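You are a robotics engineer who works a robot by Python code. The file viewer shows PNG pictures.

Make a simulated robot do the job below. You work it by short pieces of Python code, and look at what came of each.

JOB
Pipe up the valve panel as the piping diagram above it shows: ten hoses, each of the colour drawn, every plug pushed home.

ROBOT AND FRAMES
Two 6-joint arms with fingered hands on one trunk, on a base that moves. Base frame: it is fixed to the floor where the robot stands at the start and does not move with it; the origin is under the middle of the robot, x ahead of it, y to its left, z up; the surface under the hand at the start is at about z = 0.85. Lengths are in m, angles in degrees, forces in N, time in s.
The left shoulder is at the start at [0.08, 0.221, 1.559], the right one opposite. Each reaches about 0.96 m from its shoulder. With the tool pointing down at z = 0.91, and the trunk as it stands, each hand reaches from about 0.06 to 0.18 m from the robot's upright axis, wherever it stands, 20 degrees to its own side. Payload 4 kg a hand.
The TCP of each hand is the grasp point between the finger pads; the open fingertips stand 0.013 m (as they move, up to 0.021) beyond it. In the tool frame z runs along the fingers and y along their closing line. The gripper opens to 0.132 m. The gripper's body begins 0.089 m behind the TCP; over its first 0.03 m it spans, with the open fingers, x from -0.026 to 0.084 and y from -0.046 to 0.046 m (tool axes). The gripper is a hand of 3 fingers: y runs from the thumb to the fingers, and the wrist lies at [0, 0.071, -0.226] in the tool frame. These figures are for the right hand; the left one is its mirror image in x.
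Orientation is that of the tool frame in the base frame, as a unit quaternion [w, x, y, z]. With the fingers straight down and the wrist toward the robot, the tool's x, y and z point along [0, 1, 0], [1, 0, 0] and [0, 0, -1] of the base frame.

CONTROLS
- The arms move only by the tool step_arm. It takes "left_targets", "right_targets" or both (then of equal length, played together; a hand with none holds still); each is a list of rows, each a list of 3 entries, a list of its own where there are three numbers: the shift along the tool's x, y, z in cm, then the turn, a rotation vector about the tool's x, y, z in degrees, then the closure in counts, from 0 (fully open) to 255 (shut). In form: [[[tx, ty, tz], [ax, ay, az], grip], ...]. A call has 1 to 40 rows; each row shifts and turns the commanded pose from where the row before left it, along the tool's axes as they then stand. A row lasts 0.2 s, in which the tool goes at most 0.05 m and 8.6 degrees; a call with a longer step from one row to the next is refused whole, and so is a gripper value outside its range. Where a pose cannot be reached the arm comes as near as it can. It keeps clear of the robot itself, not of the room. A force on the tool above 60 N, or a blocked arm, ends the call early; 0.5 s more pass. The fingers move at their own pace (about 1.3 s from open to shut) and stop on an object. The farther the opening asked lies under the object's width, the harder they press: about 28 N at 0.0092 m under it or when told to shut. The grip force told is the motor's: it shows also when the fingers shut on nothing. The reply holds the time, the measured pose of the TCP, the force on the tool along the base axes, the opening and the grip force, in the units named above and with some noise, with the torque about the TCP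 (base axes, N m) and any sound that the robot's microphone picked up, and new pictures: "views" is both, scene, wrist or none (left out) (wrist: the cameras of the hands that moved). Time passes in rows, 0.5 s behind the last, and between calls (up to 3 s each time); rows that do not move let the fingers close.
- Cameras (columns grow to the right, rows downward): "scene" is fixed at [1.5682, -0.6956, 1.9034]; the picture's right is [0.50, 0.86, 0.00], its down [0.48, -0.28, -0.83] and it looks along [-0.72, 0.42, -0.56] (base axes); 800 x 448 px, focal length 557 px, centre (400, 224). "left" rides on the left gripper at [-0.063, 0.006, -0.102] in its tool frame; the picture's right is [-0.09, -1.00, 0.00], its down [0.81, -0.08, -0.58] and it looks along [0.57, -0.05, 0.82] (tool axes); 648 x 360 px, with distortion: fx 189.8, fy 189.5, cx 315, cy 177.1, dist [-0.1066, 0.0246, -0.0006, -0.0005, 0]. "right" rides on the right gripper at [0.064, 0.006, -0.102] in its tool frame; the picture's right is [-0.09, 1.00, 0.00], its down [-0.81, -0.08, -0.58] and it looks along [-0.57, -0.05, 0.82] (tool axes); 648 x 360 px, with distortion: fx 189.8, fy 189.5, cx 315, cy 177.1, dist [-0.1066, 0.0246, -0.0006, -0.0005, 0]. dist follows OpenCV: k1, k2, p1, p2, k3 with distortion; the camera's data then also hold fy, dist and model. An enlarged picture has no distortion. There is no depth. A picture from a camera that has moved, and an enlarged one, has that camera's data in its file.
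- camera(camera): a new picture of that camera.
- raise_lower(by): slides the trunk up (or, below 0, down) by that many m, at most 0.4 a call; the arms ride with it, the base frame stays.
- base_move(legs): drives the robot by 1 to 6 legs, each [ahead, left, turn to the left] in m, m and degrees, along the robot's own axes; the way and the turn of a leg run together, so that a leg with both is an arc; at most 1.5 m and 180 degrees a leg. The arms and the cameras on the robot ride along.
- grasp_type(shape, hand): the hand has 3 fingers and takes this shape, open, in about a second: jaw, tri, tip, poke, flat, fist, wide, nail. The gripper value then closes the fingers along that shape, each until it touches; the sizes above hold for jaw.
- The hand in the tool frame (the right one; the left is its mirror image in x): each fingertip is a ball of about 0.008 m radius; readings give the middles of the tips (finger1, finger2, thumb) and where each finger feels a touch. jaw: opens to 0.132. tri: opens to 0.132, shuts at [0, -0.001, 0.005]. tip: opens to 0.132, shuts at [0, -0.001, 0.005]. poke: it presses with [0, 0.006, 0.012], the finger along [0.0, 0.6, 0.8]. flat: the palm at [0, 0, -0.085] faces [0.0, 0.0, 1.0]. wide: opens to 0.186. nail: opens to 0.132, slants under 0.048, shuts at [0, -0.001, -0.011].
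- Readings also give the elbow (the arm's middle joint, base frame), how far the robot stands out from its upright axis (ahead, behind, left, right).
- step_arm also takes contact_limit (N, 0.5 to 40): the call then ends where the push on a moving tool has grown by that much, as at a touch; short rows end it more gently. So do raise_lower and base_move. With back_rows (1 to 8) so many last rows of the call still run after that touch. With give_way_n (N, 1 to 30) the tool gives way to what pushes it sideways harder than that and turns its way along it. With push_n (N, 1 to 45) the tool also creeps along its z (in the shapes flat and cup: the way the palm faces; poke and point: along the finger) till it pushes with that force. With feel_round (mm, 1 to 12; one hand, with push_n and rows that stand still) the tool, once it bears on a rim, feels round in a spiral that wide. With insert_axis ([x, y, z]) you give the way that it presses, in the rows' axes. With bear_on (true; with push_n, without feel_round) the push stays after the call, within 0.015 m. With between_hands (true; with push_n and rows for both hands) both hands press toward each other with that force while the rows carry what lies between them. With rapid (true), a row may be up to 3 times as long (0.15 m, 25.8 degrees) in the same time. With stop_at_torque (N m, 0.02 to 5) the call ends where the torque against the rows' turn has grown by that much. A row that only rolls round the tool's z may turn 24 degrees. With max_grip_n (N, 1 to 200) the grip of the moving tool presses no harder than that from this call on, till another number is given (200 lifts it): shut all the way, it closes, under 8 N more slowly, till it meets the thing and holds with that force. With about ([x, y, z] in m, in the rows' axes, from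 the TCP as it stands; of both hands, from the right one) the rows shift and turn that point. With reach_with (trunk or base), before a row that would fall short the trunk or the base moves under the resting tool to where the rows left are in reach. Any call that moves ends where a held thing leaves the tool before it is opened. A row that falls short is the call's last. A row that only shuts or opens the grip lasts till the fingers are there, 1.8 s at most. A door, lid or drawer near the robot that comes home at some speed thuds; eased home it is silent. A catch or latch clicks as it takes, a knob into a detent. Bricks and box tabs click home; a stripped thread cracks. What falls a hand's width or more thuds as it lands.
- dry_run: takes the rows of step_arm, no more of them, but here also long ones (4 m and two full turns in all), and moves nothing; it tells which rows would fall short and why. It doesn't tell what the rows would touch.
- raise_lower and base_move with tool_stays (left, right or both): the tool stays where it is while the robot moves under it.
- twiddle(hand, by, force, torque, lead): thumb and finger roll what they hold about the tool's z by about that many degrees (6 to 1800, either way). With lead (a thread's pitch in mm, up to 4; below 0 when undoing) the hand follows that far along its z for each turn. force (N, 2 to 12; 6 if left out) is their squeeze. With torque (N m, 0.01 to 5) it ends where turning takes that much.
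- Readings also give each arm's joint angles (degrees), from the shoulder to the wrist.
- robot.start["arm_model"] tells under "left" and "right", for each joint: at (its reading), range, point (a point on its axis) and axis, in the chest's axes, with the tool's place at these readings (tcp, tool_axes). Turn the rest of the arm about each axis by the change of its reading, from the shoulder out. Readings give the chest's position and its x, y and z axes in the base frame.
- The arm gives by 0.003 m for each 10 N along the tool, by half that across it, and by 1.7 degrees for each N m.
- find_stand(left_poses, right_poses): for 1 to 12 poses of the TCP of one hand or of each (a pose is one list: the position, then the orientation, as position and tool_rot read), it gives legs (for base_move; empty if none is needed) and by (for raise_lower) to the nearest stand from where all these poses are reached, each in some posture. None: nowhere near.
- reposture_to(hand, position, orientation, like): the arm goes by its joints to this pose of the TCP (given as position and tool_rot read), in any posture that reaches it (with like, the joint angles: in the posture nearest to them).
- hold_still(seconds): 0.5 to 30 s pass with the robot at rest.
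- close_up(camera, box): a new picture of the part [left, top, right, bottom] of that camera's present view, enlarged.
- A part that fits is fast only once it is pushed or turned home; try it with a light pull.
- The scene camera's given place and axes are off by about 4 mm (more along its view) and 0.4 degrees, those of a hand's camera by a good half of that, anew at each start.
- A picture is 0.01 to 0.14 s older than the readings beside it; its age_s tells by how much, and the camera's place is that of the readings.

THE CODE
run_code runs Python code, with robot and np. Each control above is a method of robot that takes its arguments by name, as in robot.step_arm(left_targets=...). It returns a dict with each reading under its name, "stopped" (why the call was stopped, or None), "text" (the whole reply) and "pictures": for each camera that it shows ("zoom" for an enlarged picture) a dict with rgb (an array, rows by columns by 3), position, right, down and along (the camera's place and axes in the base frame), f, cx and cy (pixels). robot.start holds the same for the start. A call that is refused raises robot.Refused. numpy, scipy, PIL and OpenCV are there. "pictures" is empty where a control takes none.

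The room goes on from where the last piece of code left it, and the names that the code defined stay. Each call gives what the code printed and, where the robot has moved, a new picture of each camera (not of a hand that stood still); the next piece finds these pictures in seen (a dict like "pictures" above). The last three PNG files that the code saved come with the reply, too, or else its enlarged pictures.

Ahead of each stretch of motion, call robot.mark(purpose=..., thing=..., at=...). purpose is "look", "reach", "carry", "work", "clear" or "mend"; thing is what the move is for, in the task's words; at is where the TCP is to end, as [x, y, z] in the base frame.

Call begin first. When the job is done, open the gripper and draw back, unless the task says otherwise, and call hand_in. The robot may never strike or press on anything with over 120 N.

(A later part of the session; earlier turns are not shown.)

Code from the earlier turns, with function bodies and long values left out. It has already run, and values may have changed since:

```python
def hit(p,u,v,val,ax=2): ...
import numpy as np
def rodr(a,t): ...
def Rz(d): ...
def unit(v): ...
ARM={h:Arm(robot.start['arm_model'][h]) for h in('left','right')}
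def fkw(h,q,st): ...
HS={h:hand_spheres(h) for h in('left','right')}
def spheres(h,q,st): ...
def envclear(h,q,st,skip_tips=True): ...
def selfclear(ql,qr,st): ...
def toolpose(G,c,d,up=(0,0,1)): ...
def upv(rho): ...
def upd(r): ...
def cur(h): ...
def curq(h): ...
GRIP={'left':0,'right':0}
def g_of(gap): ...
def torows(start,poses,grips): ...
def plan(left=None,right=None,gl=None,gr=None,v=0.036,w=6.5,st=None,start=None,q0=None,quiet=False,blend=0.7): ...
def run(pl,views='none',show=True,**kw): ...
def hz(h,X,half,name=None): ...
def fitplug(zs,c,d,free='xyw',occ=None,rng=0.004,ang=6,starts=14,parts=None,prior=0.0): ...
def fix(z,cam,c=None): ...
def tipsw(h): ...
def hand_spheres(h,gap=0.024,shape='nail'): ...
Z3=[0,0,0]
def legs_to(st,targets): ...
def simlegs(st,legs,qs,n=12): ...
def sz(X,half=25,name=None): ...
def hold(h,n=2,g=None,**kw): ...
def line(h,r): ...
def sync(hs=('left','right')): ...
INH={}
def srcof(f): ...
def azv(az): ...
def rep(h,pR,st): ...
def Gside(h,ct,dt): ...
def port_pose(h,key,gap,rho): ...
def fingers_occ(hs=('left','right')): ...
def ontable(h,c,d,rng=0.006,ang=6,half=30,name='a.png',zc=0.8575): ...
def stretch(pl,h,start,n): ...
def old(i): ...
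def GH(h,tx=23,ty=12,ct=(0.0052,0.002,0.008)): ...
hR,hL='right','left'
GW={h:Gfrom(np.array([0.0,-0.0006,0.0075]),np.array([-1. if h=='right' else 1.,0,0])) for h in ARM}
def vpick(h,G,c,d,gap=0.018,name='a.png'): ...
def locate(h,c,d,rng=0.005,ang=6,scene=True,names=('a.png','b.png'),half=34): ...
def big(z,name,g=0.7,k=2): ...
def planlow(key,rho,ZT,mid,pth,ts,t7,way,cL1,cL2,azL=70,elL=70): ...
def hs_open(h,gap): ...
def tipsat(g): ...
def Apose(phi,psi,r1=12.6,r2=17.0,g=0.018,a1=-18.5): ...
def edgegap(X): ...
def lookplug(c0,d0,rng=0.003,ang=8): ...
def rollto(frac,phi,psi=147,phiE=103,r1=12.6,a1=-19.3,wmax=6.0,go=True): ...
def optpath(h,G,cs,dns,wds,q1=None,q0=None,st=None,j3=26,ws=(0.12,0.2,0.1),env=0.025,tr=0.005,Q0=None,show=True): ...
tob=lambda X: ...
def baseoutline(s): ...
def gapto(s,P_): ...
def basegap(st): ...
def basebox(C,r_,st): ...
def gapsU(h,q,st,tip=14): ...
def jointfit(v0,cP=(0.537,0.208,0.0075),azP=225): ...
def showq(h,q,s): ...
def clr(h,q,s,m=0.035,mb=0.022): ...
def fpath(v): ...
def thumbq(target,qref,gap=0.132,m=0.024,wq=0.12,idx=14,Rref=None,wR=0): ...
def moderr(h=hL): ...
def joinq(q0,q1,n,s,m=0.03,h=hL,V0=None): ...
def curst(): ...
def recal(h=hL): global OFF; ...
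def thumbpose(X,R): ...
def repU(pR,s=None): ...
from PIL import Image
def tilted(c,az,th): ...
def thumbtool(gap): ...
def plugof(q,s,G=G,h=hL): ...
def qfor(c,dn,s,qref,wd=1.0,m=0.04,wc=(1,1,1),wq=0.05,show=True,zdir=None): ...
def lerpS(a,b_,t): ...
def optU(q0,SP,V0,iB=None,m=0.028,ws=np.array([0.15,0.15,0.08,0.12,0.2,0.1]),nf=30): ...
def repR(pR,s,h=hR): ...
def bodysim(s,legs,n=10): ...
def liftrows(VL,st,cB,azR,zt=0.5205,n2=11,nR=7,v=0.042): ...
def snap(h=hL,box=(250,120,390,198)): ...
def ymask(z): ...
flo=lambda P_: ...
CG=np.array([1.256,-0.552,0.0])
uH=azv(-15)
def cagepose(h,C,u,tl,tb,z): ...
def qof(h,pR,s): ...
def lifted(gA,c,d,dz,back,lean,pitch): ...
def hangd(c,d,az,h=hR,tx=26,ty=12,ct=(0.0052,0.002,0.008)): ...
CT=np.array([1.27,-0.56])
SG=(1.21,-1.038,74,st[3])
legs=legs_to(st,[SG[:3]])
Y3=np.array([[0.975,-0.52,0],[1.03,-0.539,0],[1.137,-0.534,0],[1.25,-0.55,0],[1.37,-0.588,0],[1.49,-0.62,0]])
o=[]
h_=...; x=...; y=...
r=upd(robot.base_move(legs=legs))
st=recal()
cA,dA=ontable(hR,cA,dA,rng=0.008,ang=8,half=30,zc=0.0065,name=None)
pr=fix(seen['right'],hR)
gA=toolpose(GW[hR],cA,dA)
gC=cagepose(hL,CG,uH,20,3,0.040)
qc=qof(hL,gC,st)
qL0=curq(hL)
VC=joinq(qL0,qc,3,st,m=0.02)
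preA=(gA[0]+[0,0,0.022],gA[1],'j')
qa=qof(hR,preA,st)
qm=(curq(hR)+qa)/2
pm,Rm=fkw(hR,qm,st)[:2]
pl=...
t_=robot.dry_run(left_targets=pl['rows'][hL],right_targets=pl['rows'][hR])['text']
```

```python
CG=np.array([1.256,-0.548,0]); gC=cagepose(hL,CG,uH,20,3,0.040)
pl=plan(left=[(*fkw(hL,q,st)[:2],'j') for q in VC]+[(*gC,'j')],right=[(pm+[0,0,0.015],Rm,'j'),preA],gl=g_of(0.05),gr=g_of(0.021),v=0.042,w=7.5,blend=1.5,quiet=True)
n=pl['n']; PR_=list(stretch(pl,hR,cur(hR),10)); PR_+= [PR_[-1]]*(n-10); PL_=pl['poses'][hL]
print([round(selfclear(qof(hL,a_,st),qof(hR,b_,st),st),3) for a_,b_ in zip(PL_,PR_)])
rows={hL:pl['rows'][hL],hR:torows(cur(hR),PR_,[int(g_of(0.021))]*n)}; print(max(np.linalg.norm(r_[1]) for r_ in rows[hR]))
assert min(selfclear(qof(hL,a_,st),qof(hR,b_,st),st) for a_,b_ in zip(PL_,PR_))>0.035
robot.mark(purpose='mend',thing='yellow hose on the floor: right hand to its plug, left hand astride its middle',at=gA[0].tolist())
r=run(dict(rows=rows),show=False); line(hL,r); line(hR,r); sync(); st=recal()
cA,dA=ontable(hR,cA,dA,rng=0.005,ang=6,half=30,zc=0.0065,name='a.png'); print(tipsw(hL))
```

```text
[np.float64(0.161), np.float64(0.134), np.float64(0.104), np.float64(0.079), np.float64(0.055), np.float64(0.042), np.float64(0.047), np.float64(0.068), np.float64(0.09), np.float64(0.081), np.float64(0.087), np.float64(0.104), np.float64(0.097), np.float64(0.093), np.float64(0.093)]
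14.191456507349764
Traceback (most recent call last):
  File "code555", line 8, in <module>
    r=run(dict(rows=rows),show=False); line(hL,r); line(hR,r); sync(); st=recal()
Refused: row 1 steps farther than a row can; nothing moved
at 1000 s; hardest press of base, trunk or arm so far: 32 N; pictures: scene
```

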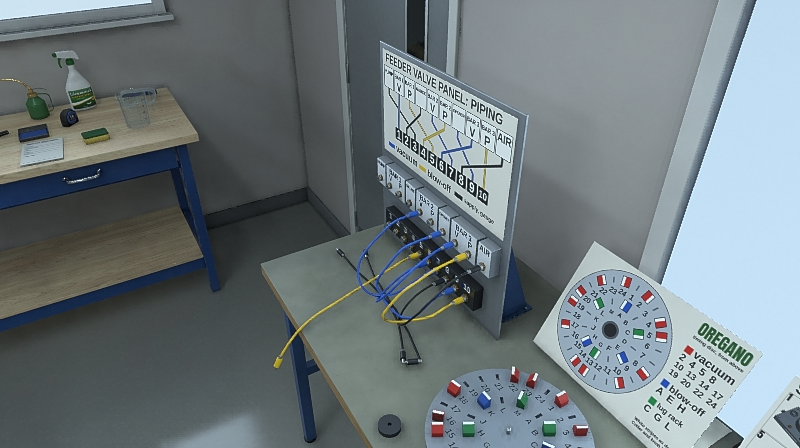

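```python
VC2=VC+np.array([[5,0,0,0,0,0],[6,0,0,0,0,0],[4,0,0,0,0,0]])
pl=plan(left=[(*fkw(hL,q,st)[:2],'j') for q in VC2]+[(*gC,'j')],right=[(pm+[0,0,0.015],Rm,'j'),preA],gl=g_of(0.05),gr=g_of(0.021),v=0.044,w=8,blend=1.5,quiet=True)
PR_=list(pl['poses'][hR])+[pl['poses'][hR][-1]]*2; PL_=[cur(hL)]*2+list(pl['poses'][hL]); n=len(PL_)
sc_=[round(float(selfclear(qof(hL,a_,st),qof(hR,b_,st),st)),3) for a_,b_ in zip(PL_,PR_)]; print(sc_,pl['rep'][hL]['env'])
rows={hL:torows(cur(hL),PL_,[int(g_of(0.05))]*n),hR:torows(cur(hR),PR_,[int(g_of(0.021))]*n)}
assert min(sc_)>0.04 and pl['rep'][hL]['env'][0]>0.025
r=run(dict(rows=rows),show=False); line(hL,r); line(hR,r); sync(); st=recal()
cA,dA=ontable(hR,cA,dA,rng=0.005,ang=6,half=30,zc=0.0065,name='a.png'); print(tipsw(hL))
```

```text
[0.177, 0.175, 0.167, 0.148, 0.127, 0.11, 0.094, 0.084, 0.082, 0.091, 0.11, 0.12, 0.114, 0.121, 0.107, 0.096, 0.093] (0.029, 6, 2, 'leg3')
left t 1004.3 F [0.1, 0.1, 0.4] M [-0.04, -0.01, 0.0] gap 0.0482 grip 0.0 tips [[-0.0125, 0.0318, 0.0039], [0.0127, 0.033, 0.0054], [0.0, -0.0335, 0.0038]] touch None  []
right t 1004.3 F [-0.1, -0.2, 0.2] M [0.0, -0.02, 0.01] gap 0.0207 grip 0.0 tips [[0.0119, 0.0178, 0.0048], [-0.0113, 0.018, 0.0045], [0.0001, -0.0191, 0.004]] touch None  []
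model err mm [ 3.1 -2.6 -1.8] deg [-0.17  0.12  0.07] elbow [ 1.0751 -0.7592  0.4039] [ 1.4 -3.2 -0.1] q [  -6.7   17.9   53.    21.3 -106.4    0.1]
plug [ 1.4691 -0.6149  0.0065] [ 0.9685 -0.2488  0.    ] 0.72 | free z [ 1.4696 -0.6151  0.0047] 0.77
[[ 1.2774 -0.5209  0.0414]
 [ 1.2553 -0.5136  0.0314]
 [ 1.2501 -0.5811  0.034 ]]
at 1004 s; hardest press of base, trunk or arm so far: 32 N; pictures: scene, right, left, a.png
```

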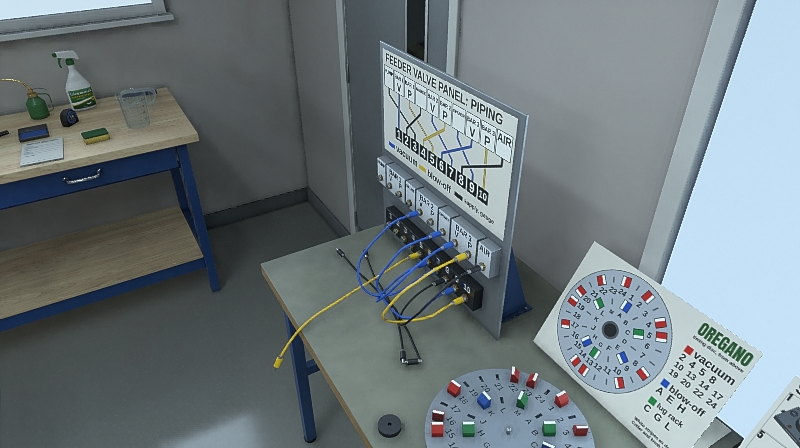

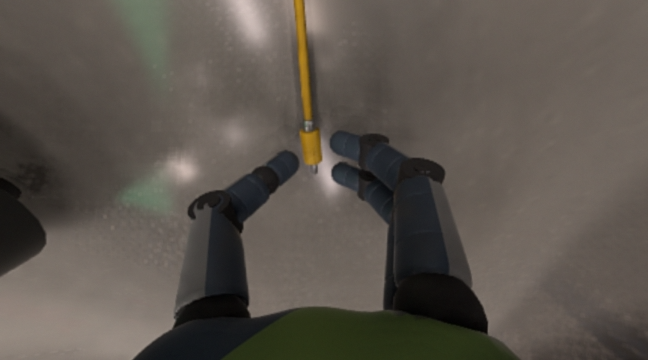

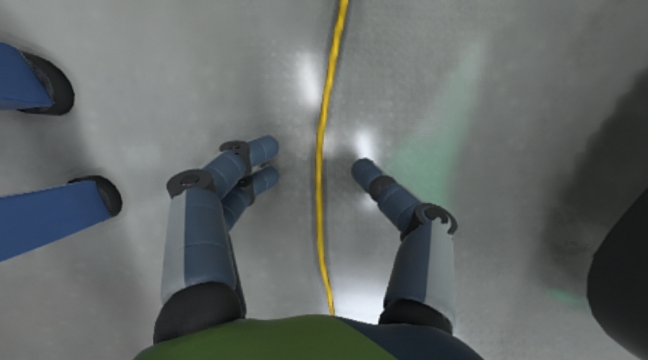

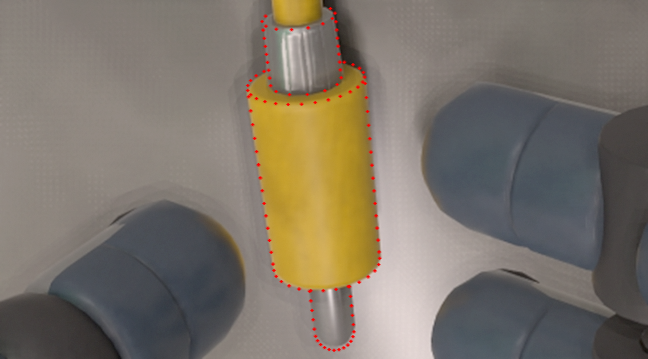

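```python
cA=cA.copy(); cA[2]=0.006
ct,dt,_=vpick(hR,GW[hR],cA,dA,gap=0.0175,name='a.png')
def ringrows(cA,dA):
    g0=cur(hR); Ws=[(0.008,0,0,0),(0.03,0,4,3),(0.06,0,11,7),(0.095,0.002,19,11),(0.13,0.005,27,14),(0.165,0.01,34,17),(0.2,0.016,40,19),(0.22,0.02,43,20)]
    upP=[lifted(g0,cA,dA,*w) for w in Ws]; dn=[lifted(g0,cA,dA,w[0],w[1]+0.015*(i+1)/7,w[2],w[3]) for i,w in enumerate(Ws[::-1][1:])]
    PR_=upP+[upP[-1]]*3+dn+[dn[-1]]*2; GR=[255]*(len(PR_)-2)+[int(g_of(0.03))]*2
    pL,RL=cur(hL); zs_=[-0.005,-0.011]+[-0.014]*9+[-0.01,-0.002,0.008,0.018,0.028,0.036,0.04,0.04,0.04]; PL_=[(pL+[0,0,z_],rodr(uH,np.radians(max(z_,0)*250))@RL) for z_ in zs_]; GL=[int(g_of(0.042))]*8+[255]*12
    print([round(float(selfclear(qof(hL,a_,st),qof(hR,b_,st),st)),2) for a_,b_ in zip(PL_,PR_)],[round(qof(hR,b_,st)[4]) for b_ in PR_],round(qof(hL,PL_[-1],st)[4]))
    return {hL:torows(cur(hL),PL_,GL),hR:torows(cur(hR),PR_,GR)}
rows=ringrows(cA,dA); print(max(np.linalg.norm(r_[1]) for r_ in rows[hR]),robot.dry_run(left_targets=rows[hL],right_targets=rows[hR])['text'][:500])
```

```text
right t 1006.4 F [0.6, -0.3, 0.2] M [0.01, -0.02, -0.03] gap 0.0178 grip 0.0 tips [[0.0124, 0.0167, 0.0056], [-0.0123, 0.0159, 0.0047], [0.0003, -0.0184, 0.0039]] touch None stopped in row 8 (right hand): the force on the tool changed by as muc []
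[0.008  0.0089 0.0098] tcp off [0.3 0.2 0.2]
right in tool [-1.5 -0.6  9.3] dir [-1.     0.    -0.004] score 0.72
[0.1, 0.09, 0.08, 0.09, 0.1, 0.11, 0.13, 0.14, 0.14, 0.14, 0.14, 0.13, 0.1, 0.08, 0.07, 0.07, 0.09, 0.1, 0.1, 0.1] [-107, -111, -113, -114, -113, -113, -113, -113, -113, -113, -113, -113, -113, -113, -114, -113, -111, -106, -106, -106] -108
8.942807892938324 every row is in reach
left fingertips at the last pose, as now bent (base frame): [[1.277, -0.522, 0.086], [1.255, -0.514, 0.078], [1.25, -0.581, 0.068]]
right fingertips at the last pose, as now bent (base frame): [[1.447, -0.591, 0.017], [1.47, -0.598, 0.017], [1.45, -0.628, 0.018]]
at 1006 s; hardest press of base, trunk or arm so far: 32 N; pictures: scene, right, a.png
```

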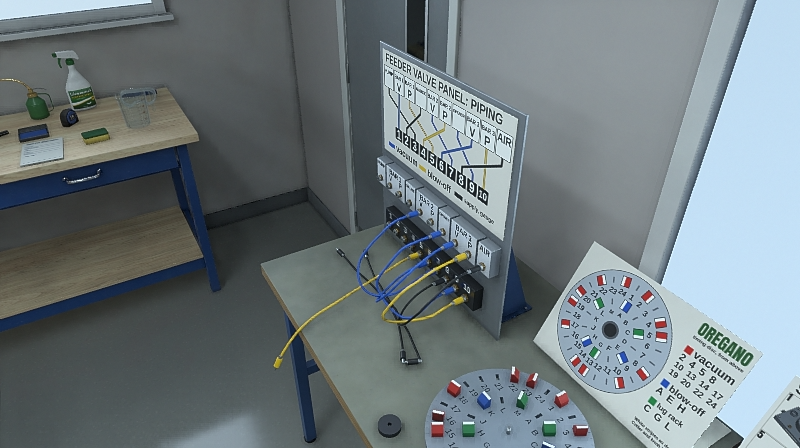

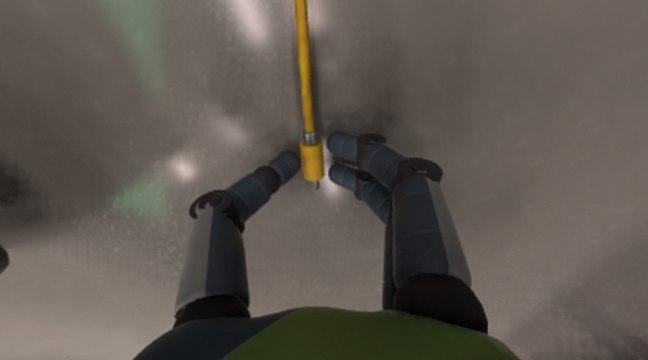

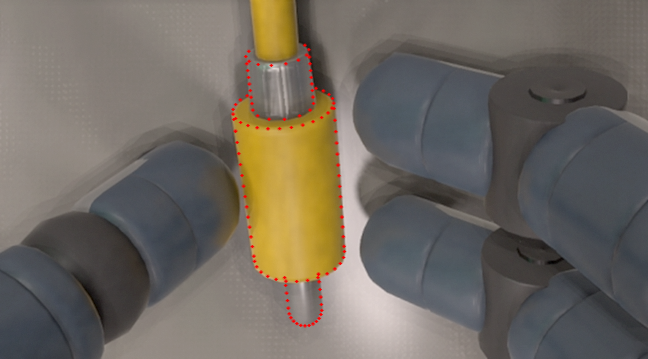

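```python
exec(srcof(ringrows).replace("(0.03,0,4,3),(0.06,0,11,7),(0.095,0.002,19,11),(0.13,0.005,27,14),(0.165,0.01,34,17),(0.2,0.016,40,19),(0.22,0.02,43,20)","(0.03,0,4.5,3),(0.06,0,11.5,6.5),(0.093,0.002,19,10),(0.128,0.005,26.5,13),(0.165,0.01,34,16),(0.2,0.016,40,18.5),(0.22,0.02,43,20)"))
rows=ringrows(cA,dA); assert max(np.linalg.norm(r_[1]) for r_ in rows[hR])<8.55
g=GRIP[hR]; r=upd(robot.step_arm(right_targets=[[[-0.13,0,0],Z3,g],[Z3,Z3,g],[Z3,Z3,g],[Z3,Z3,g]],push_n=6)); line(hR,r)
r=hold(hR,1,255,push_n=6,max_grip_n=8); line(hR,r); sync()
rows=ringrows(cA,dA)
robot.mark(purpose='mend',thing='yellow hose: raise it by its plug into the ring of the left fingers',at=(cur(hR)[0]+[0,0,0.22]).tolist())
r=run(dict(rows=rows),show=False,max_grip_n=8); line(hR,r); line(hL,r); sync()
```

```text
[0.1, 0.09, 0.08, 0.09, 0.1, 0.11, 0.13, 0.14, 0.14, 0.14, 0.14, 0.13, 0.1, 0.08, 0.07, 0.07, 0.09, 0.1, 0.1, 0.1] [-107, -111, -113, -113, -113, -113, -113, -113, -113, -113, -113, -113, -113, -113, -113, -113, -111, -106, -106, -106] -108
right t 1007.3 F [-1.84, -0.36, 6.38] M [-0.07, 0.02, 0.01] gap 0.0183 grip 0.1 tips [[0.0124, 0.0167, 0.0056], [-0.0123, 0.0159, 0.0047], [0.0003, -0.0184, 0.0039]] touch [[0.0109, 0.015, 0.0136], [-0.0119, 0.0153, 0.0137], [-0.0009, -0.0188, 0.0137]]  []
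right t 1008.2 F [-1.5, -1.8, 4.6] M [-0.1, 0.04, -0.03] gap 0.0111 grip 8.0 tips [[0.012, 0.0118, 0.0045], [-0.0115, 0.0103, 0.0047], [-0.0007, -0.0169, 0.0032]] touch [[0.0105, 0.006, 0.0078], [-0.0124, 0.0063, 0.0078], [-0.0007, -0.0148, 0.0113]]  []
[0.09, 0.09, 0.08, 0.09, 0.1, 0.12, 0.13, 0.14, 0.14, 0.14, 0.14, 0.13, 0.11, 0.08, 0.07, 0.07, 0.08, 0.1, 0.1, 0.1] [-107, -111, -113, -114, -113, -113, -113, -113, -113, -113, -113, -113, -113, -113, -113, -113, -111, -107, -107, -107] -108
right t 1014.9 F [-0.28, -0.19, -0.26] M [-0.03, 0.03, 0.03] gap 0.0301 grip 0.0 tips [[0.012, 0.0225, 0.0054], [-0.0117, 0.0223, 0.0049], [0.0002, -0.0239, 0.0046]] touch None  []
left t 1014.9 F [-0.12, 0.05, -0.09] M [-0.04, -0.03, 0.01] gap 0.0 grip 7.8 tips [[-0.012, 0.0036, 0.0039], [0.0118, 0.0042, 0.004], [-0.0006, -0.0038, 0.0028]] touch None  []
at 1015 s; hardest press of base, trunk or arm so far: 32 N; pictures: scene, right, left
```

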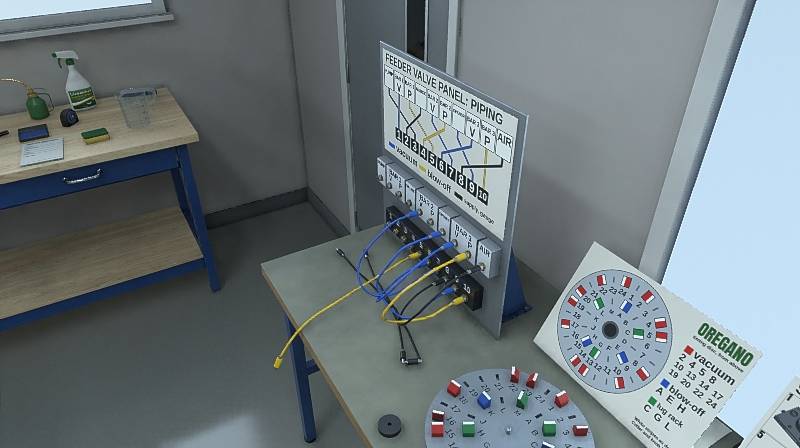

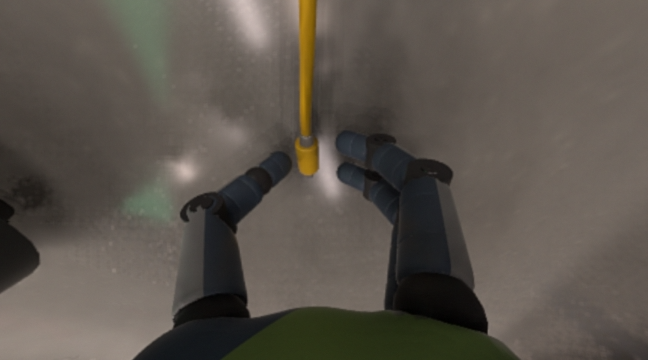

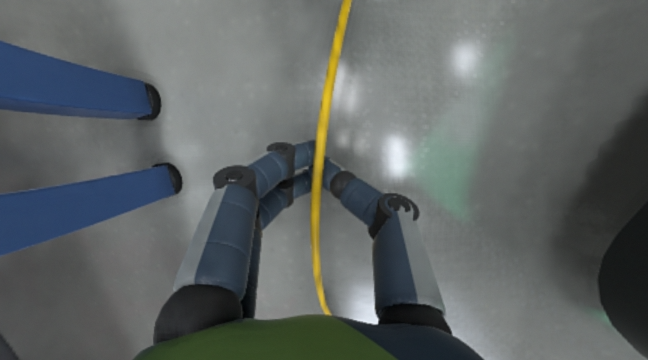

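```python
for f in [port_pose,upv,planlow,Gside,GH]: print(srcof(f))
for rho in (62,45,0,-45):
    pp=port_pose(hR,'L3',0.02,rho,G=GH(hR)) if 'G' in port_pose.__code__.co_varnames else None; print(rho,pp[0].round(3),'x',pp[1][:,0].round(2),'y',pp[1][:,1].round(2),'z',pp[1][:,2].round(2))
```

```text
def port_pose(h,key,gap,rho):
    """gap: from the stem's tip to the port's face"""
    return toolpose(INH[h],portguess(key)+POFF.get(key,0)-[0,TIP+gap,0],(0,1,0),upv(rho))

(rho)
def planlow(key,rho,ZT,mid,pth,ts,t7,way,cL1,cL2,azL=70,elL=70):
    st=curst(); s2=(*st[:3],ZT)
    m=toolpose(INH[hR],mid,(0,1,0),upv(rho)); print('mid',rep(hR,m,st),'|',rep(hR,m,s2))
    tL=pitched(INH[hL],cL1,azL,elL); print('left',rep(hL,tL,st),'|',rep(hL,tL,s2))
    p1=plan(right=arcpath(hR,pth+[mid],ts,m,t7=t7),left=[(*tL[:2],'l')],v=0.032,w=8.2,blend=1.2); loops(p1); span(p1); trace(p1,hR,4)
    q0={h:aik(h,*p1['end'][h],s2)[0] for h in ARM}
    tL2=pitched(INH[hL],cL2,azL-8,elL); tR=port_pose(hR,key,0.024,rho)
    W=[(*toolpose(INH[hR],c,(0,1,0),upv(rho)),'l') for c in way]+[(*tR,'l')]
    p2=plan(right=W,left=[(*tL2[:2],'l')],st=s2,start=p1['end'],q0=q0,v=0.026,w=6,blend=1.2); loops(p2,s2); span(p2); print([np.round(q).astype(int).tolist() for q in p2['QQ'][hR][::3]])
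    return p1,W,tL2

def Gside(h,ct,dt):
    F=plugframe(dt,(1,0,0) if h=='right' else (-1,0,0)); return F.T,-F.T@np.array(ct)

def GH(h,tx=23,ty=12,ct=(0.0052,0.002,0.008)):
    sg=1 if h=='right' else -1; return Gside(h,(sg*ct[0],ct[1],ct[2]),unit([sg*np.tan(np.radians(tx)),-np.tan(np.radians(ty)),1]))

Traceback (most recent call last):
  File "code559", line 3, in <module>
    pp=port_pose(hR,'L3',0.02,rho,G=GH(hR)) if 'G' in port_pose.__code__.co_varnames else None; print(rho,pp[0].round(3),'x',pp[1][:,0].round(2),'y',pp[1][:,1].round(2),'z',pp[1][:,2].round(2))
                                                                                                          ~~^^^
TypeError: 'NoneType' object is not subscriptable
at 1015 s; hardest press of base, trunk or arm so far: 32 N; pictures: none, as the robot has not moved
```

```python
INH[hR]=GH(hR,tx=20,ty=17); SFR=(0.461,-0.799,100.8,1.44)
for rho in (62,45,0,-45):
    pp=port_pose(hR,'L3',0.02,rho); print(rho,pp[0].round(3),'x',pp[1][:,0].round(2),'y',pp[1][:,1].round(2),'z',pp[1][:,2].round(2),rep(hR,pp,SFR))
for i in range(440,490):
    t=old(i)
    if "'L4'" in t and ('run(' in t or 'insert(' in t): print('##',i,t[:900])
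```

```text
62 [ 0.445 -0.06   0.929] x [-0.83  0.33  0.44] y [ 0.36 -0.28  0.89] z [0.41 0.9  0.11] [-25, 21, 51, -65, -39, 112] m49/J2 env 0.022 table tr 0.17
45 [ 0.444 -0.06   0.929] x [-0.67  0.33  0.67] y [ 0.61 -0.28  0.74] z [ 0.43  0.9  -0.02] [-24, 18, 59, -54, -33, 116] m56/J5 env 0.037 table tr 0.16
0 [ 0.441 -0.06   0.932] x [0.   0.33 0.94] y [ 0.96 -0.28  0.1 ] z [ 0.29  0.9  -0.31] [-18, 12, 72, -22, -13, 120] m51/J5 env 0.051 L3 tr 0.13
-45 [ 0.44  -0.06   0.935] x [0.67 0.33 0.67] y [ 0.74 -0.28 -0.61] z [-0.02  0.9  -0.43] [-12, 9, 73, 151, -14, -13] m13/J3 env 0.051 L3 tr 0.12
at 1015 s; hardest press of base, trunk or arm so far: 32 N; pictures: none, as the robot has not moved
```

```python
st=recal(); HS[hL]=hand_spheres(hL,0.003,'jaw'); HS[hR]=hand_spheres(hR,0.03,'jaw'); CT=np.array([1.30,-0.545])
top=cagepose(hL,CT,uH,27,38,0.29); print(repR(top,st,hL),top[1][:,2].round(2))
pr_,Rr_=cur(hR); upR=(pr_+[0.05,0.0,0.09],rodr(uH,np.radians(20))@Rr_,'j'); print(repR(upR,st))
pl=plan(left=[(*top,'j')],right=[(pr_+[0.004,0,0.025],rodr(uH,np.radians(3))@Rr_,'l'),upR],gl=255,gr=g_of(0.034),v=0.024,w=5,blend=1.2); print([round(q[4]) for h in ARM for q in pl['QQ'][h]])
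t_=robot.dry_run(left_targets=pl['rows'][hL],right_targets=pl['rows'][hR])['text']; print(t_[:200])
if t_.startswith('every row') and pl['sc'][0]>0.04:
    robot.mark(purpose='mend',thing='yellow hose: carry it over the left fingers back up to the panel',at=top[0].tolist())
    r=run(pl,show=False); line(hL,r); sync(); st=recal()
```

```text
model err mm [-1.  -1.8  0.2] deg [-0.25 -0.03  0.06] elbow [ 1.0561 -0.8149  0.3817] [ 1.7 -0.1  0. ] q [  -7.3    8.2   74.8   20.7 -108.3    1.9]
([-13.0, -3.0, 119.0, 28.0, -109.0, 24.0], [('base', 21)], np.float64(0.062)) [ 0.5  0.5 -0.7]
([-7.0, 3.0, 88.0, 2.0, -111.0, 6.0], [('base', 2)], np.float64(0.096))
left 12 rows {'margin': (6.0, 9, 'J4'), 'env': (0.113, 0, 29, 'leg3'), 'trunk': 0.062, 'jump': 5} end [ -13.   -3.  119.   28. -109.   24.]
right 12 rows {'margin': (3.4, 7, 'J4'), 'env': (0.163, 0, 29, 'leg4'), 'trunk': 0.096, 'jump': 5} end [  -7.    3.   88.    2. -111.    6.]
arm-arm (0.102, 0)
[-108, -109, -109, -109, -109, -109, -109, -109, -109, -109, -109, -109, -107, -109, -110, -111, -111, -112, -112, -112, -112, -111, -111, -111]
every row is in reach
left fingertips at the last pose, as now bent (base frame): [[1.313, -0.543, 0.294], [1.292, -0.538, 0.283], [1.302, -0.548, 0.285]]
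right fingertips at the last pose, as now ben
left t 1018.0 F [-0.3, 0.2, -0.3] M [0.02, 0.0, -0.01] gap 0.0 grip 8.3 tips [[-0.012, 0.0036, 0.0039], [0.0118, 0.0042, 0.004], [-0.0006, -0.0038, 0.0028]] touch None  []
model err mm [-1.2  1.3  1.2] deg [-0.1  -0.07 -0.11] elbow [ 1.0282 -0.8855  0.3723] [2.3 1.  1.5] q [ -12.8   -3.4  119.3   28.1 -108.7   24. ]
at 1019 s; hardest press of base, trunk or arm so far: 32 N; pictures: scene, right, left
```

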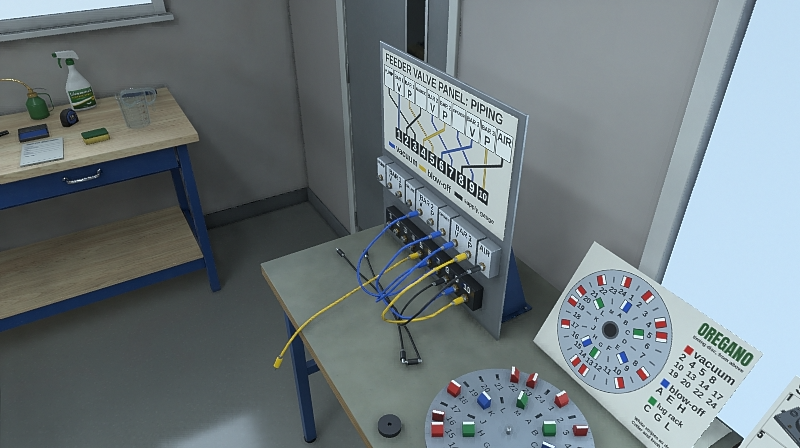

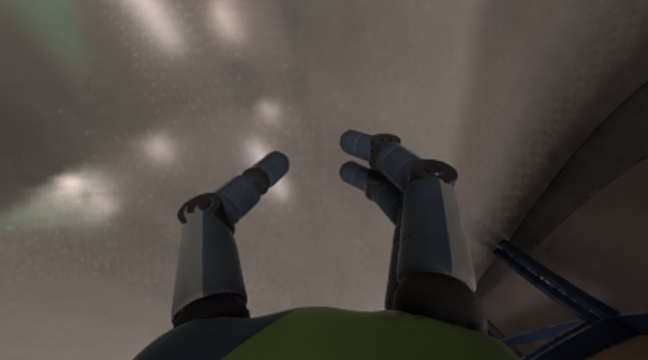

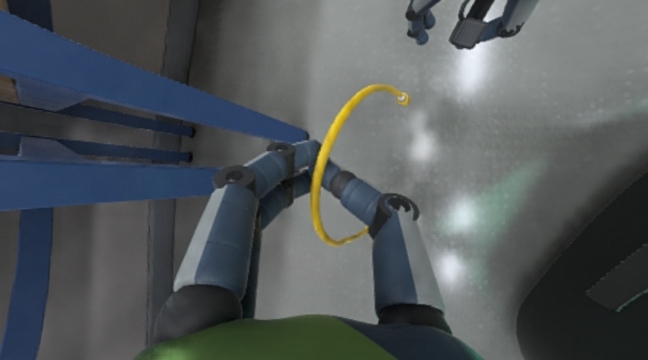

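```python
pl_=fix(robot.camera(camera=hL)['pictures'][hL],hL); g=hit(pl_,404,99,0.07,2); print(g)
zA=hz(hL,g,25); big(zA,'a.png',0.8,1); cU,dU,sU=fitplug([fix(zA,hL)],g,unit([0.15,0,-1]),'xyzwp',occ=fingers_occ((hL,)),rng=0.02,ang=12,starts=30); print(cU,dU,sU,cur(hL)[0]); zc0=snap(hL,(240,60,440,260))
SPRE=(0.505,-1.05,100.8,st[3]); legs=legs_to(st,[SPRE[:3]]); print(legs); simlegs(st,legs,{hL:curq(hL),hR:curq(hR)})
for z_ in (0.9,1.1,1.3,1.44): print([np.round(envclear(h,curq(h),(*SPRE[:3],z_))[0],3) for h in ARM])
assert cU[2]>0.035
robot.mark(purpose='mend',thing='yellow hose: carry it over the left fingers back to the panel',at=fkw(hL,curq(hL),SPRE)[0].tolist())
r=upd(robot.base_move(legs=legs)); print(r['stopped']); sync(); st=recal(); print(np.round(st,3))
```

```text
[ 1.4282 -0.5634  0.07  ]
[ 1.4194 -0.5617  0.1125] [ 0.3506  0.1337 -0.9269] 0.7131318570611963 [ 1.2992 -0.5459  0.2904]
[[-0.0453, 0.7076, 26.76]]
end [  0.505  -1.05  100.804] {'left': (0.162, 0, 0, 2, 'leg3'), 'right': (0.149, 0, 3, 28, 'leg3'), 'base': (0.456, 0, 11, 'leg1')}
[np.float64(0.236), np.float64(0.292)]
[np.float64(0.216), np.float64(0.15)]
[np.float64(0.176), np.float64(0.12)]
[np.float64(0.223), np.float64(0.117)]
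None
model err mm [-1.7  0.9 -1.2] deg [-0.17 -0.01 -0.07] elbow [ 0.2646 -1.0094  0.3719] [-0.6  0.7 -1.1] q [ -12.7   -3.4  119.2   28.2 -108.6   23.8]
[  0.496  -1.057 102.035   0.748]
at 1043 s; hardest press of base, trunk or arm so far: 32 N; pictures: scene, right, left, a.png
```

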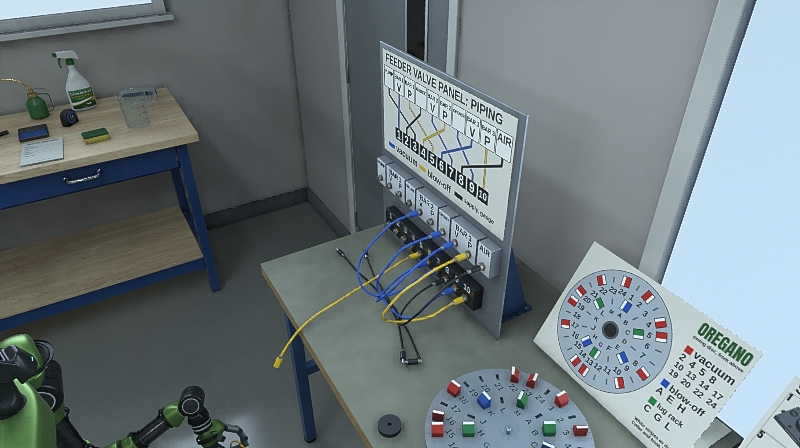

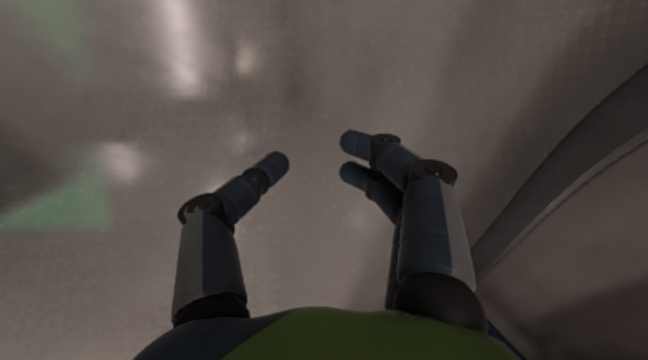

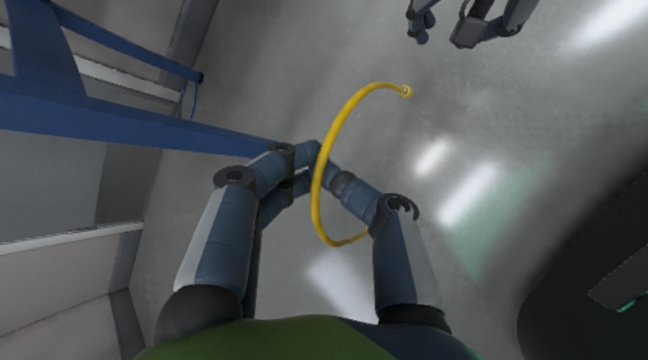

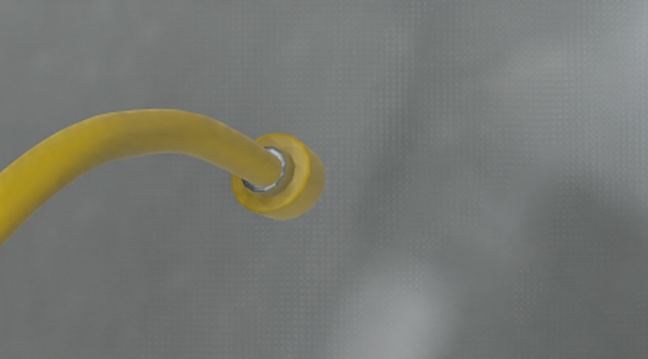

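```python
def findA(u,v,dz=0.18):
    pl_=fix(robot.camera(camera=hL)['pictures'][hL],hL); p=cur(hL)[0]; g=hit(pl_,u,v,p[2]-dz,2); zA=hz(hL,g,25); e=unit(np.r_[(g-p)[:2],0])
    c_,d_,s_=fitplug([fix(zA,hL)],g,unit(e*0.35+[0,0,-1]),'xyzwp',occ=fingers_occ((hL,)),rng=0.015,ang=10,starts=30); print(c_.round(4),d_.round(2),round(s_,2),'rel',(Rz(curst()[2]).T@(c_-p)).round(3)); return c_,d_,zA
cU,dU,zA=findA(406,91); print('before rel',(Rz(74.05).T@np.array([0.1202,-0.0158,-0.178])).round(3))
zc1=snap(hL,(240,60,440,260)); Image.fromarray(np.hstack([zc0['rgb'],zc1['rgb']])).save('a.png')
```

```text
[ 0.451  -0.5459  0.1235] [ 0.24  0.13 -0.96] 0.85 rel [ 0.012 -0.109 -0.166]
before rel [ 0.018 -0.12  -0.178]
at 1051 s; hardest press of base, trunk or arm so far: 32 N; pictures: a.png
```

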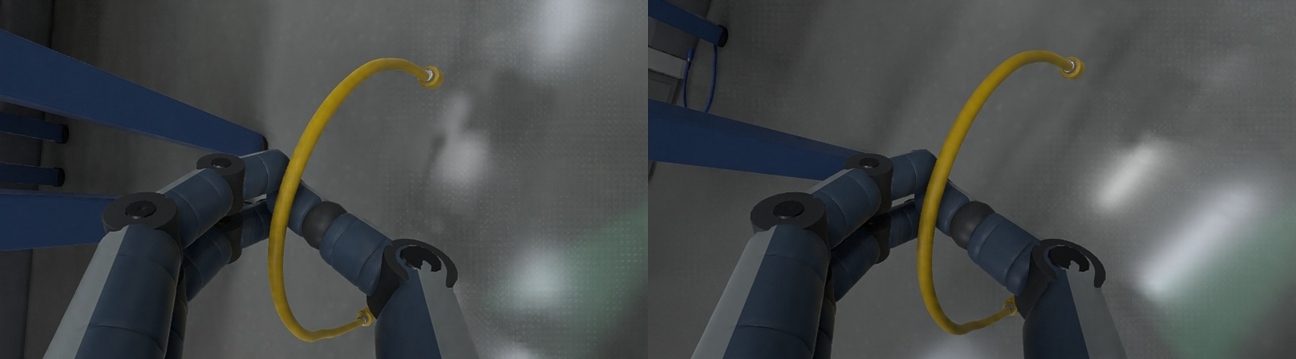

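```python
robot.mark(purpose='mend',thing='yellow hose: bring it up to table height',at=(cur(hL)[0]+[0,0,0.69]).tolist())
r=upd(robot.raise_lower(by=0.4)); print(r['stopped'],r['clock']); assert not r['stopped']
r=upd(robot.raise_lower(by=round(float(1.44-curst()[3]),3))); print(r['stopped'],r['clock']); sync(); OFF=np.zeros(3); print(np.round(curst(),3)); moderr(hL); moderr(hR); st=curst()
cU,dU,zA=findA(407,88,0.165); big(zA,'a.png',0.8,1)
```

```text
None 1056.5
None 1060.9
[  0.498  -1.06  102.017   1.444]
model err mm [-1.6  4.4 -1.7] deg [-0.1  -0.1   0.09] elbow [ 0.2629 -1.0085  1.065 ] [-2.3  4.3 -2.2] q [ -12.8   -3.5  119.2   28.1 -108.6   23.8]
model err mm [-0.4  3.7 -2.1] deg [-0.22  0.02  0.06] elbow [ 0.6752 -0.8781  1.0694] [-1.4  1.2 -2.4] q [  -7.7    3.4   87.8    1.9 -111.1    6.5]
[ 0.4537 -0.5463  0.8203] [ 0.25  0.13 -0.96] 0.9 rel [ 0.011 -0.111 -0.162]
at 1064 s; hardest press of base, trunk or arm so far: 32 N; pictures: scene, right, left, a.png
```

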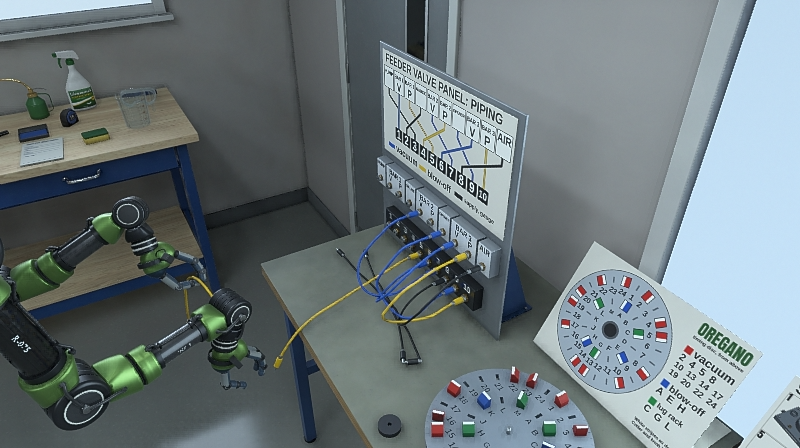

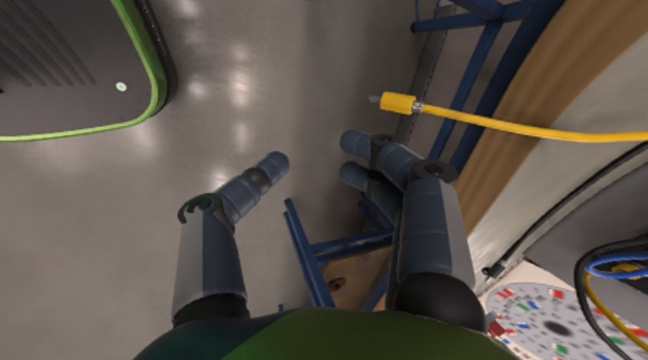

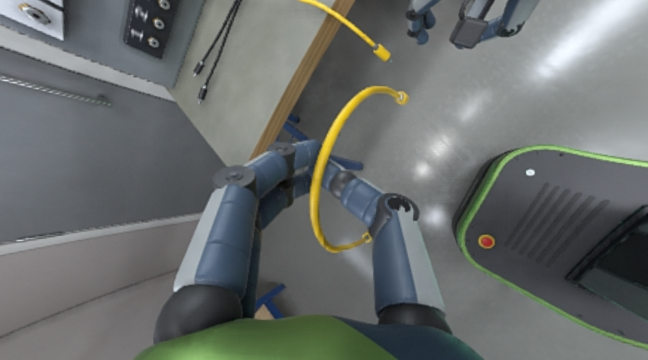

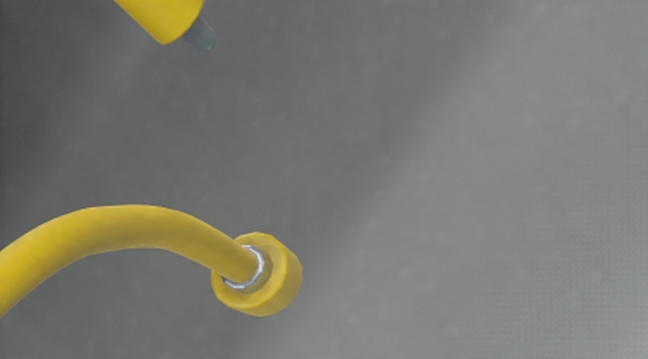

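```python
st=recal(); HS[hR]=hand_spheres(hR,0.034,'jaw'); qLn=curq(hL)
prr=fix(seen['right'],hR); y2c,y2d,_=fitplug([fix(hz(hR,np.array([0.495,-0.45,0.75]),30),hR),fix(sz(np.array([0.49,-0.45,0.74]),16),'scene')],np.array([0.495,-0.45,0.745]),unit([0,-0.5,-0.85]),'xyzwp',rng=0.015,ang=12,starts=25); print('y2',y2c,y2d,_)
for az in (100,115,130,145,160):
    g_=hangd(cU,dU,az); pre=(g_[0]+0.044*g_[1][:,0]-0.022*g_[1][:,2],g_[1]); print(az,'x',g_[1][:,0].round(2),'z',g_[1][:,2].round(2),rep(hR,g_,st),'|',rep(hR,pre,st),round(selfclear(qLn,qof(hR,g_,st),st),3))
```

```text
model err mm [-1.6  4.4 -1.7] deg [-0.1  -0.1   0.09] elbow [ 0.2629 -1.0085  1.065 ] [-2.3  4.3 -2.2] q [ -12.8   -3.5  119.2   28.1 -108.6   23.8]
y2 [ 0.5061 -0.4539  0.7565] [ 0.0397 -0.5253 -0.85  ] 0.4380559005445255
100 x [ 0.28 -0.83 -0.48] z [-0.06  0.49 -0.87] [-37, 2, 86, -52, -93, -48] m22/J4 env 0.148 table tr 0.06 | [-41, -4, 93, -52, -96, -46] m18/J4 env 0.195 table tr 0.05 -0.004
115 x [ 0.49 -0.76 -0.42] z [-0.14  0.41 -0.9 ] [-34, -1, 90, -51, -83, -63] m31/J4 env 0.138 table tr 0.06 | [-36, -8, 98, -51, -85, -61] m29/J4 env 0.181 table tr 0.05 0.016
130 x [ 0.67 -0.65 -0.36] z [-0.2   0.31 -0.93] [-31, -2, 93, -46, -74, -78] m41/J4 env 0.129 table tr 0.06 | [-30, -10, 102, -46, -74, -79] m41/J4 env 0.165 table tr 0.05 0.029
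145 x [ 0.82 -0.48 -0.3 ] z [-0.23  0.2  -0.95] [-27, -3, 95, -38, -65, -96] m49/J4 env 0.117 table tr 0.06 | [-24, -10, 103, -37, -65, -99] m43/J2 env 0.144 table tr 0.05 0.038
160 x [ 0.93 -0.28 -0.24] z [-0.23  0.08 -0.97] [-23, -2, 95, -27, -60, -116] m52/J2 env 0.106 table tr 0.06 | [-18, -7, 103, -24, -59, -122] m44/J2 env 0.123 table tr 0.05 0.044
at 1066 s; hardest press of base, trunk or arm so far: 32 N; pictures: 2099_zoom.png, 2100_zoom.png
```

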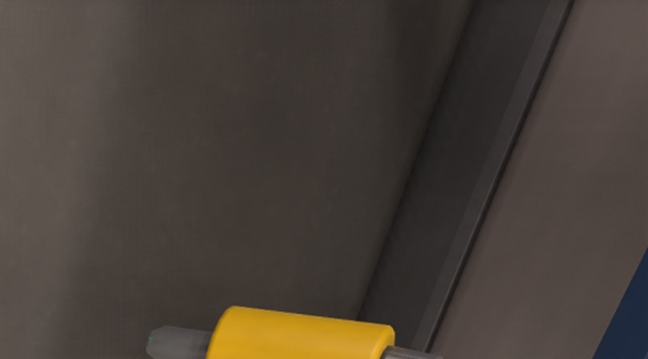

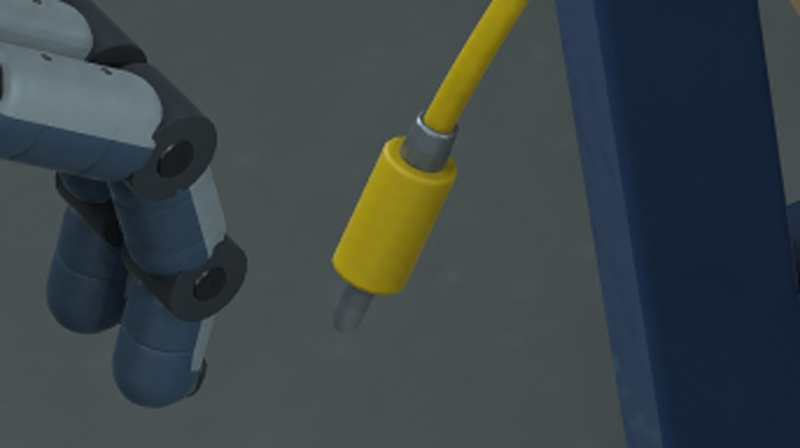

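```python
pLn,RLn=cur(hL); uN=unit(np.r_[(cU-pLn)[:2],0]); print(uN)
def pairmin(ql,qr):
    A_,ra=spheres(hL,ql,st); B_,rb=spheres(hR,qr,st); D=np.linalg.norm(A_[:,None]-B_[None],axis=2)-ra[:,None]-rb[None]; i,j=np.unravel_index(D.argmin(),D.shape); return round(float(D.min()),3),int(i),int(j)
u0=-unit(np.r_[(rodr([0,0,1],np.radians(102.0-74.05))@uH)[:2],0])*-1
for tl,tb,yw in ((27,38,0),(45,25,0),(55,20,0),(45,10,-25),(50,15,-25)):
    R_=rodr([0,0,1],np.radians(yw)); P_=cagepose(hL,pLn,R_@u0,tl,tb,pLn[2]); ql=qof(hL,P_,st); c_=pLn+R_@(cU-pLn); d_=R_@dU
    print(tl,tb,yw,ql.round().tolist(),[(az,pairmin(ql,qof(hR,hangd(c_,d_,az),st))) for az in (100,115,130)])
```

```text
[0.954  0.2999 0.    ]
27 38 0 [-13.0, -3.0, 119.0, 28.0, -109.0, 24.0] [(100, (-0.004, 18, 29)), (115, (0.016, 18, 29)), (130, (0.03, 26, 28))]
45 25 0 [-1.0, 2.0, 108.0, 51.0, -117.0, 17.0] [(100, (0.014, 18, 29)), (115, (0.035, 18, 29)), (130, (0.054, 17, 29))]
55 20 0 [3.0, 4.0, 101.0, 60.0, -119.0, 12.0] [(100, (0.023, 18, 29)), (115, (0.043, 17, 29)), (130, (0.061, 17, 29))]
45 10 -25 [-4.0, 21.0, 82.0, 43.0, -143.0, -7.0] [(100, (0.063, 17, 29)), (115, (0.074, 14, 25)), (130, (0.079, 7, 23))]
50 15 -25 [-1.0, 19.0, 83.0, 48.0, -140.0, -7.0] [(100, (0.061, 17, 29)), (115, (0.074, 14, 25)), (130, (0.08, 14, 25))]
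at 1066 s; hardest press of base, trunk or arm so far: 32 N; pictures: none, as the robot has not moved
```

```python
def hoseA(c,d,pc):
    a=c-0.02*d; t=np.linspace(0,1,14)[:,None]; b1=a-0.09*d; e=unit(np.r_[(c-pc)[:2],0]); b2=pc+0.07*e+[0,0,0.02]
    return np.vstack([c+0.027*d,c,(1-t)**3*a+3*(1-t)**2*t*b1+3*(1-t)*t*t*b2+t**3*(pc+[0,0,0.008])])
def clearto(pl,h,P_,s=None):
    s=s or curst(); o=[]
    for q in pl['QQ'][h]:
        C,r_=spheres(h,q,s); o.append(int(((np.linalg.norm(C[:,None]-P_[None],axis=2)-r_[:,None]).min()-0.005)*1e3))
    return o
HA=hoseA(cU,dU,pLn); Y2=np.array([y2c+y2d*t for t in (0.027,0,-0.03,-0.06,-0.09)])
g_=hangd(cU,dU,135); pre=(g_[0]+0.046*g_[1][:,0]-0.022*g_[1][:,2],g_[1],'j'); qp=qof(hR,pre,st); qr0=curq(hR); qm=(qr0+qp)/2; pm,Rm=fkw(hR,qm,st)[:2]
pl=plan(right=[(pm+[0.02,-0.01,0.0],Rm,'j'),pre],gr=g_of(0.036),v=0.03,w=8.3,blend=1.5); print(clearto(pl,hR,HA),clearto(pl,hR,Y2))
if min(clearto(pl,hR,HA))>12 and min(clearto(pl,hR,Y2))>12 and pl['sc'][0]>0.03:
    robot.mark(purpose='reach',thing='yellow hose, hanging plug',at=g_[0].tolist())
    r=run(pl,show=False); line(hR,r); sync(); B1,B2=locate(hR,cU,dU,rng=0.012,ang=8,half=34,scene=False)
```

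```text
right 18 rows {'margin': (4.5, 0, 'J4'), 'env': (0.119, 0, 2, 'table'), 'trunk': 0.046, 'jump': 6} end [-28. -10. 102. -43. -70. -85.]
arm-arm (0.073, 17)
[53, 57, 54, 46, 39, 34, 30, 28, 26, 23, 16, 13, 14, 17, 21, 25, 28, 29] [76, 75, 75, 74, 74, 78, 83, 90, 96, 103, 103, 104, 105, 107, 109, 111, 113, 114]
right t 1069.9 F [-0.1, -0.2, 1.0] M [-0.02, 0.03, 0.0] gap 0.0363 grip 0.0 tips [[0.0118, 0.0264, 0.0054], [-0.0117, 0.0259, 0.0051], [-0.0003, -0.0273, 0.0043]] touch None  []
hand  [ 0.453  -0.5456  0.8176] [ 0.226  0.127 -0.966] 0.87
at 1070 s; hardest press of base, trunk or arm so far: 32 N; pictures: scene, right, a.png
```

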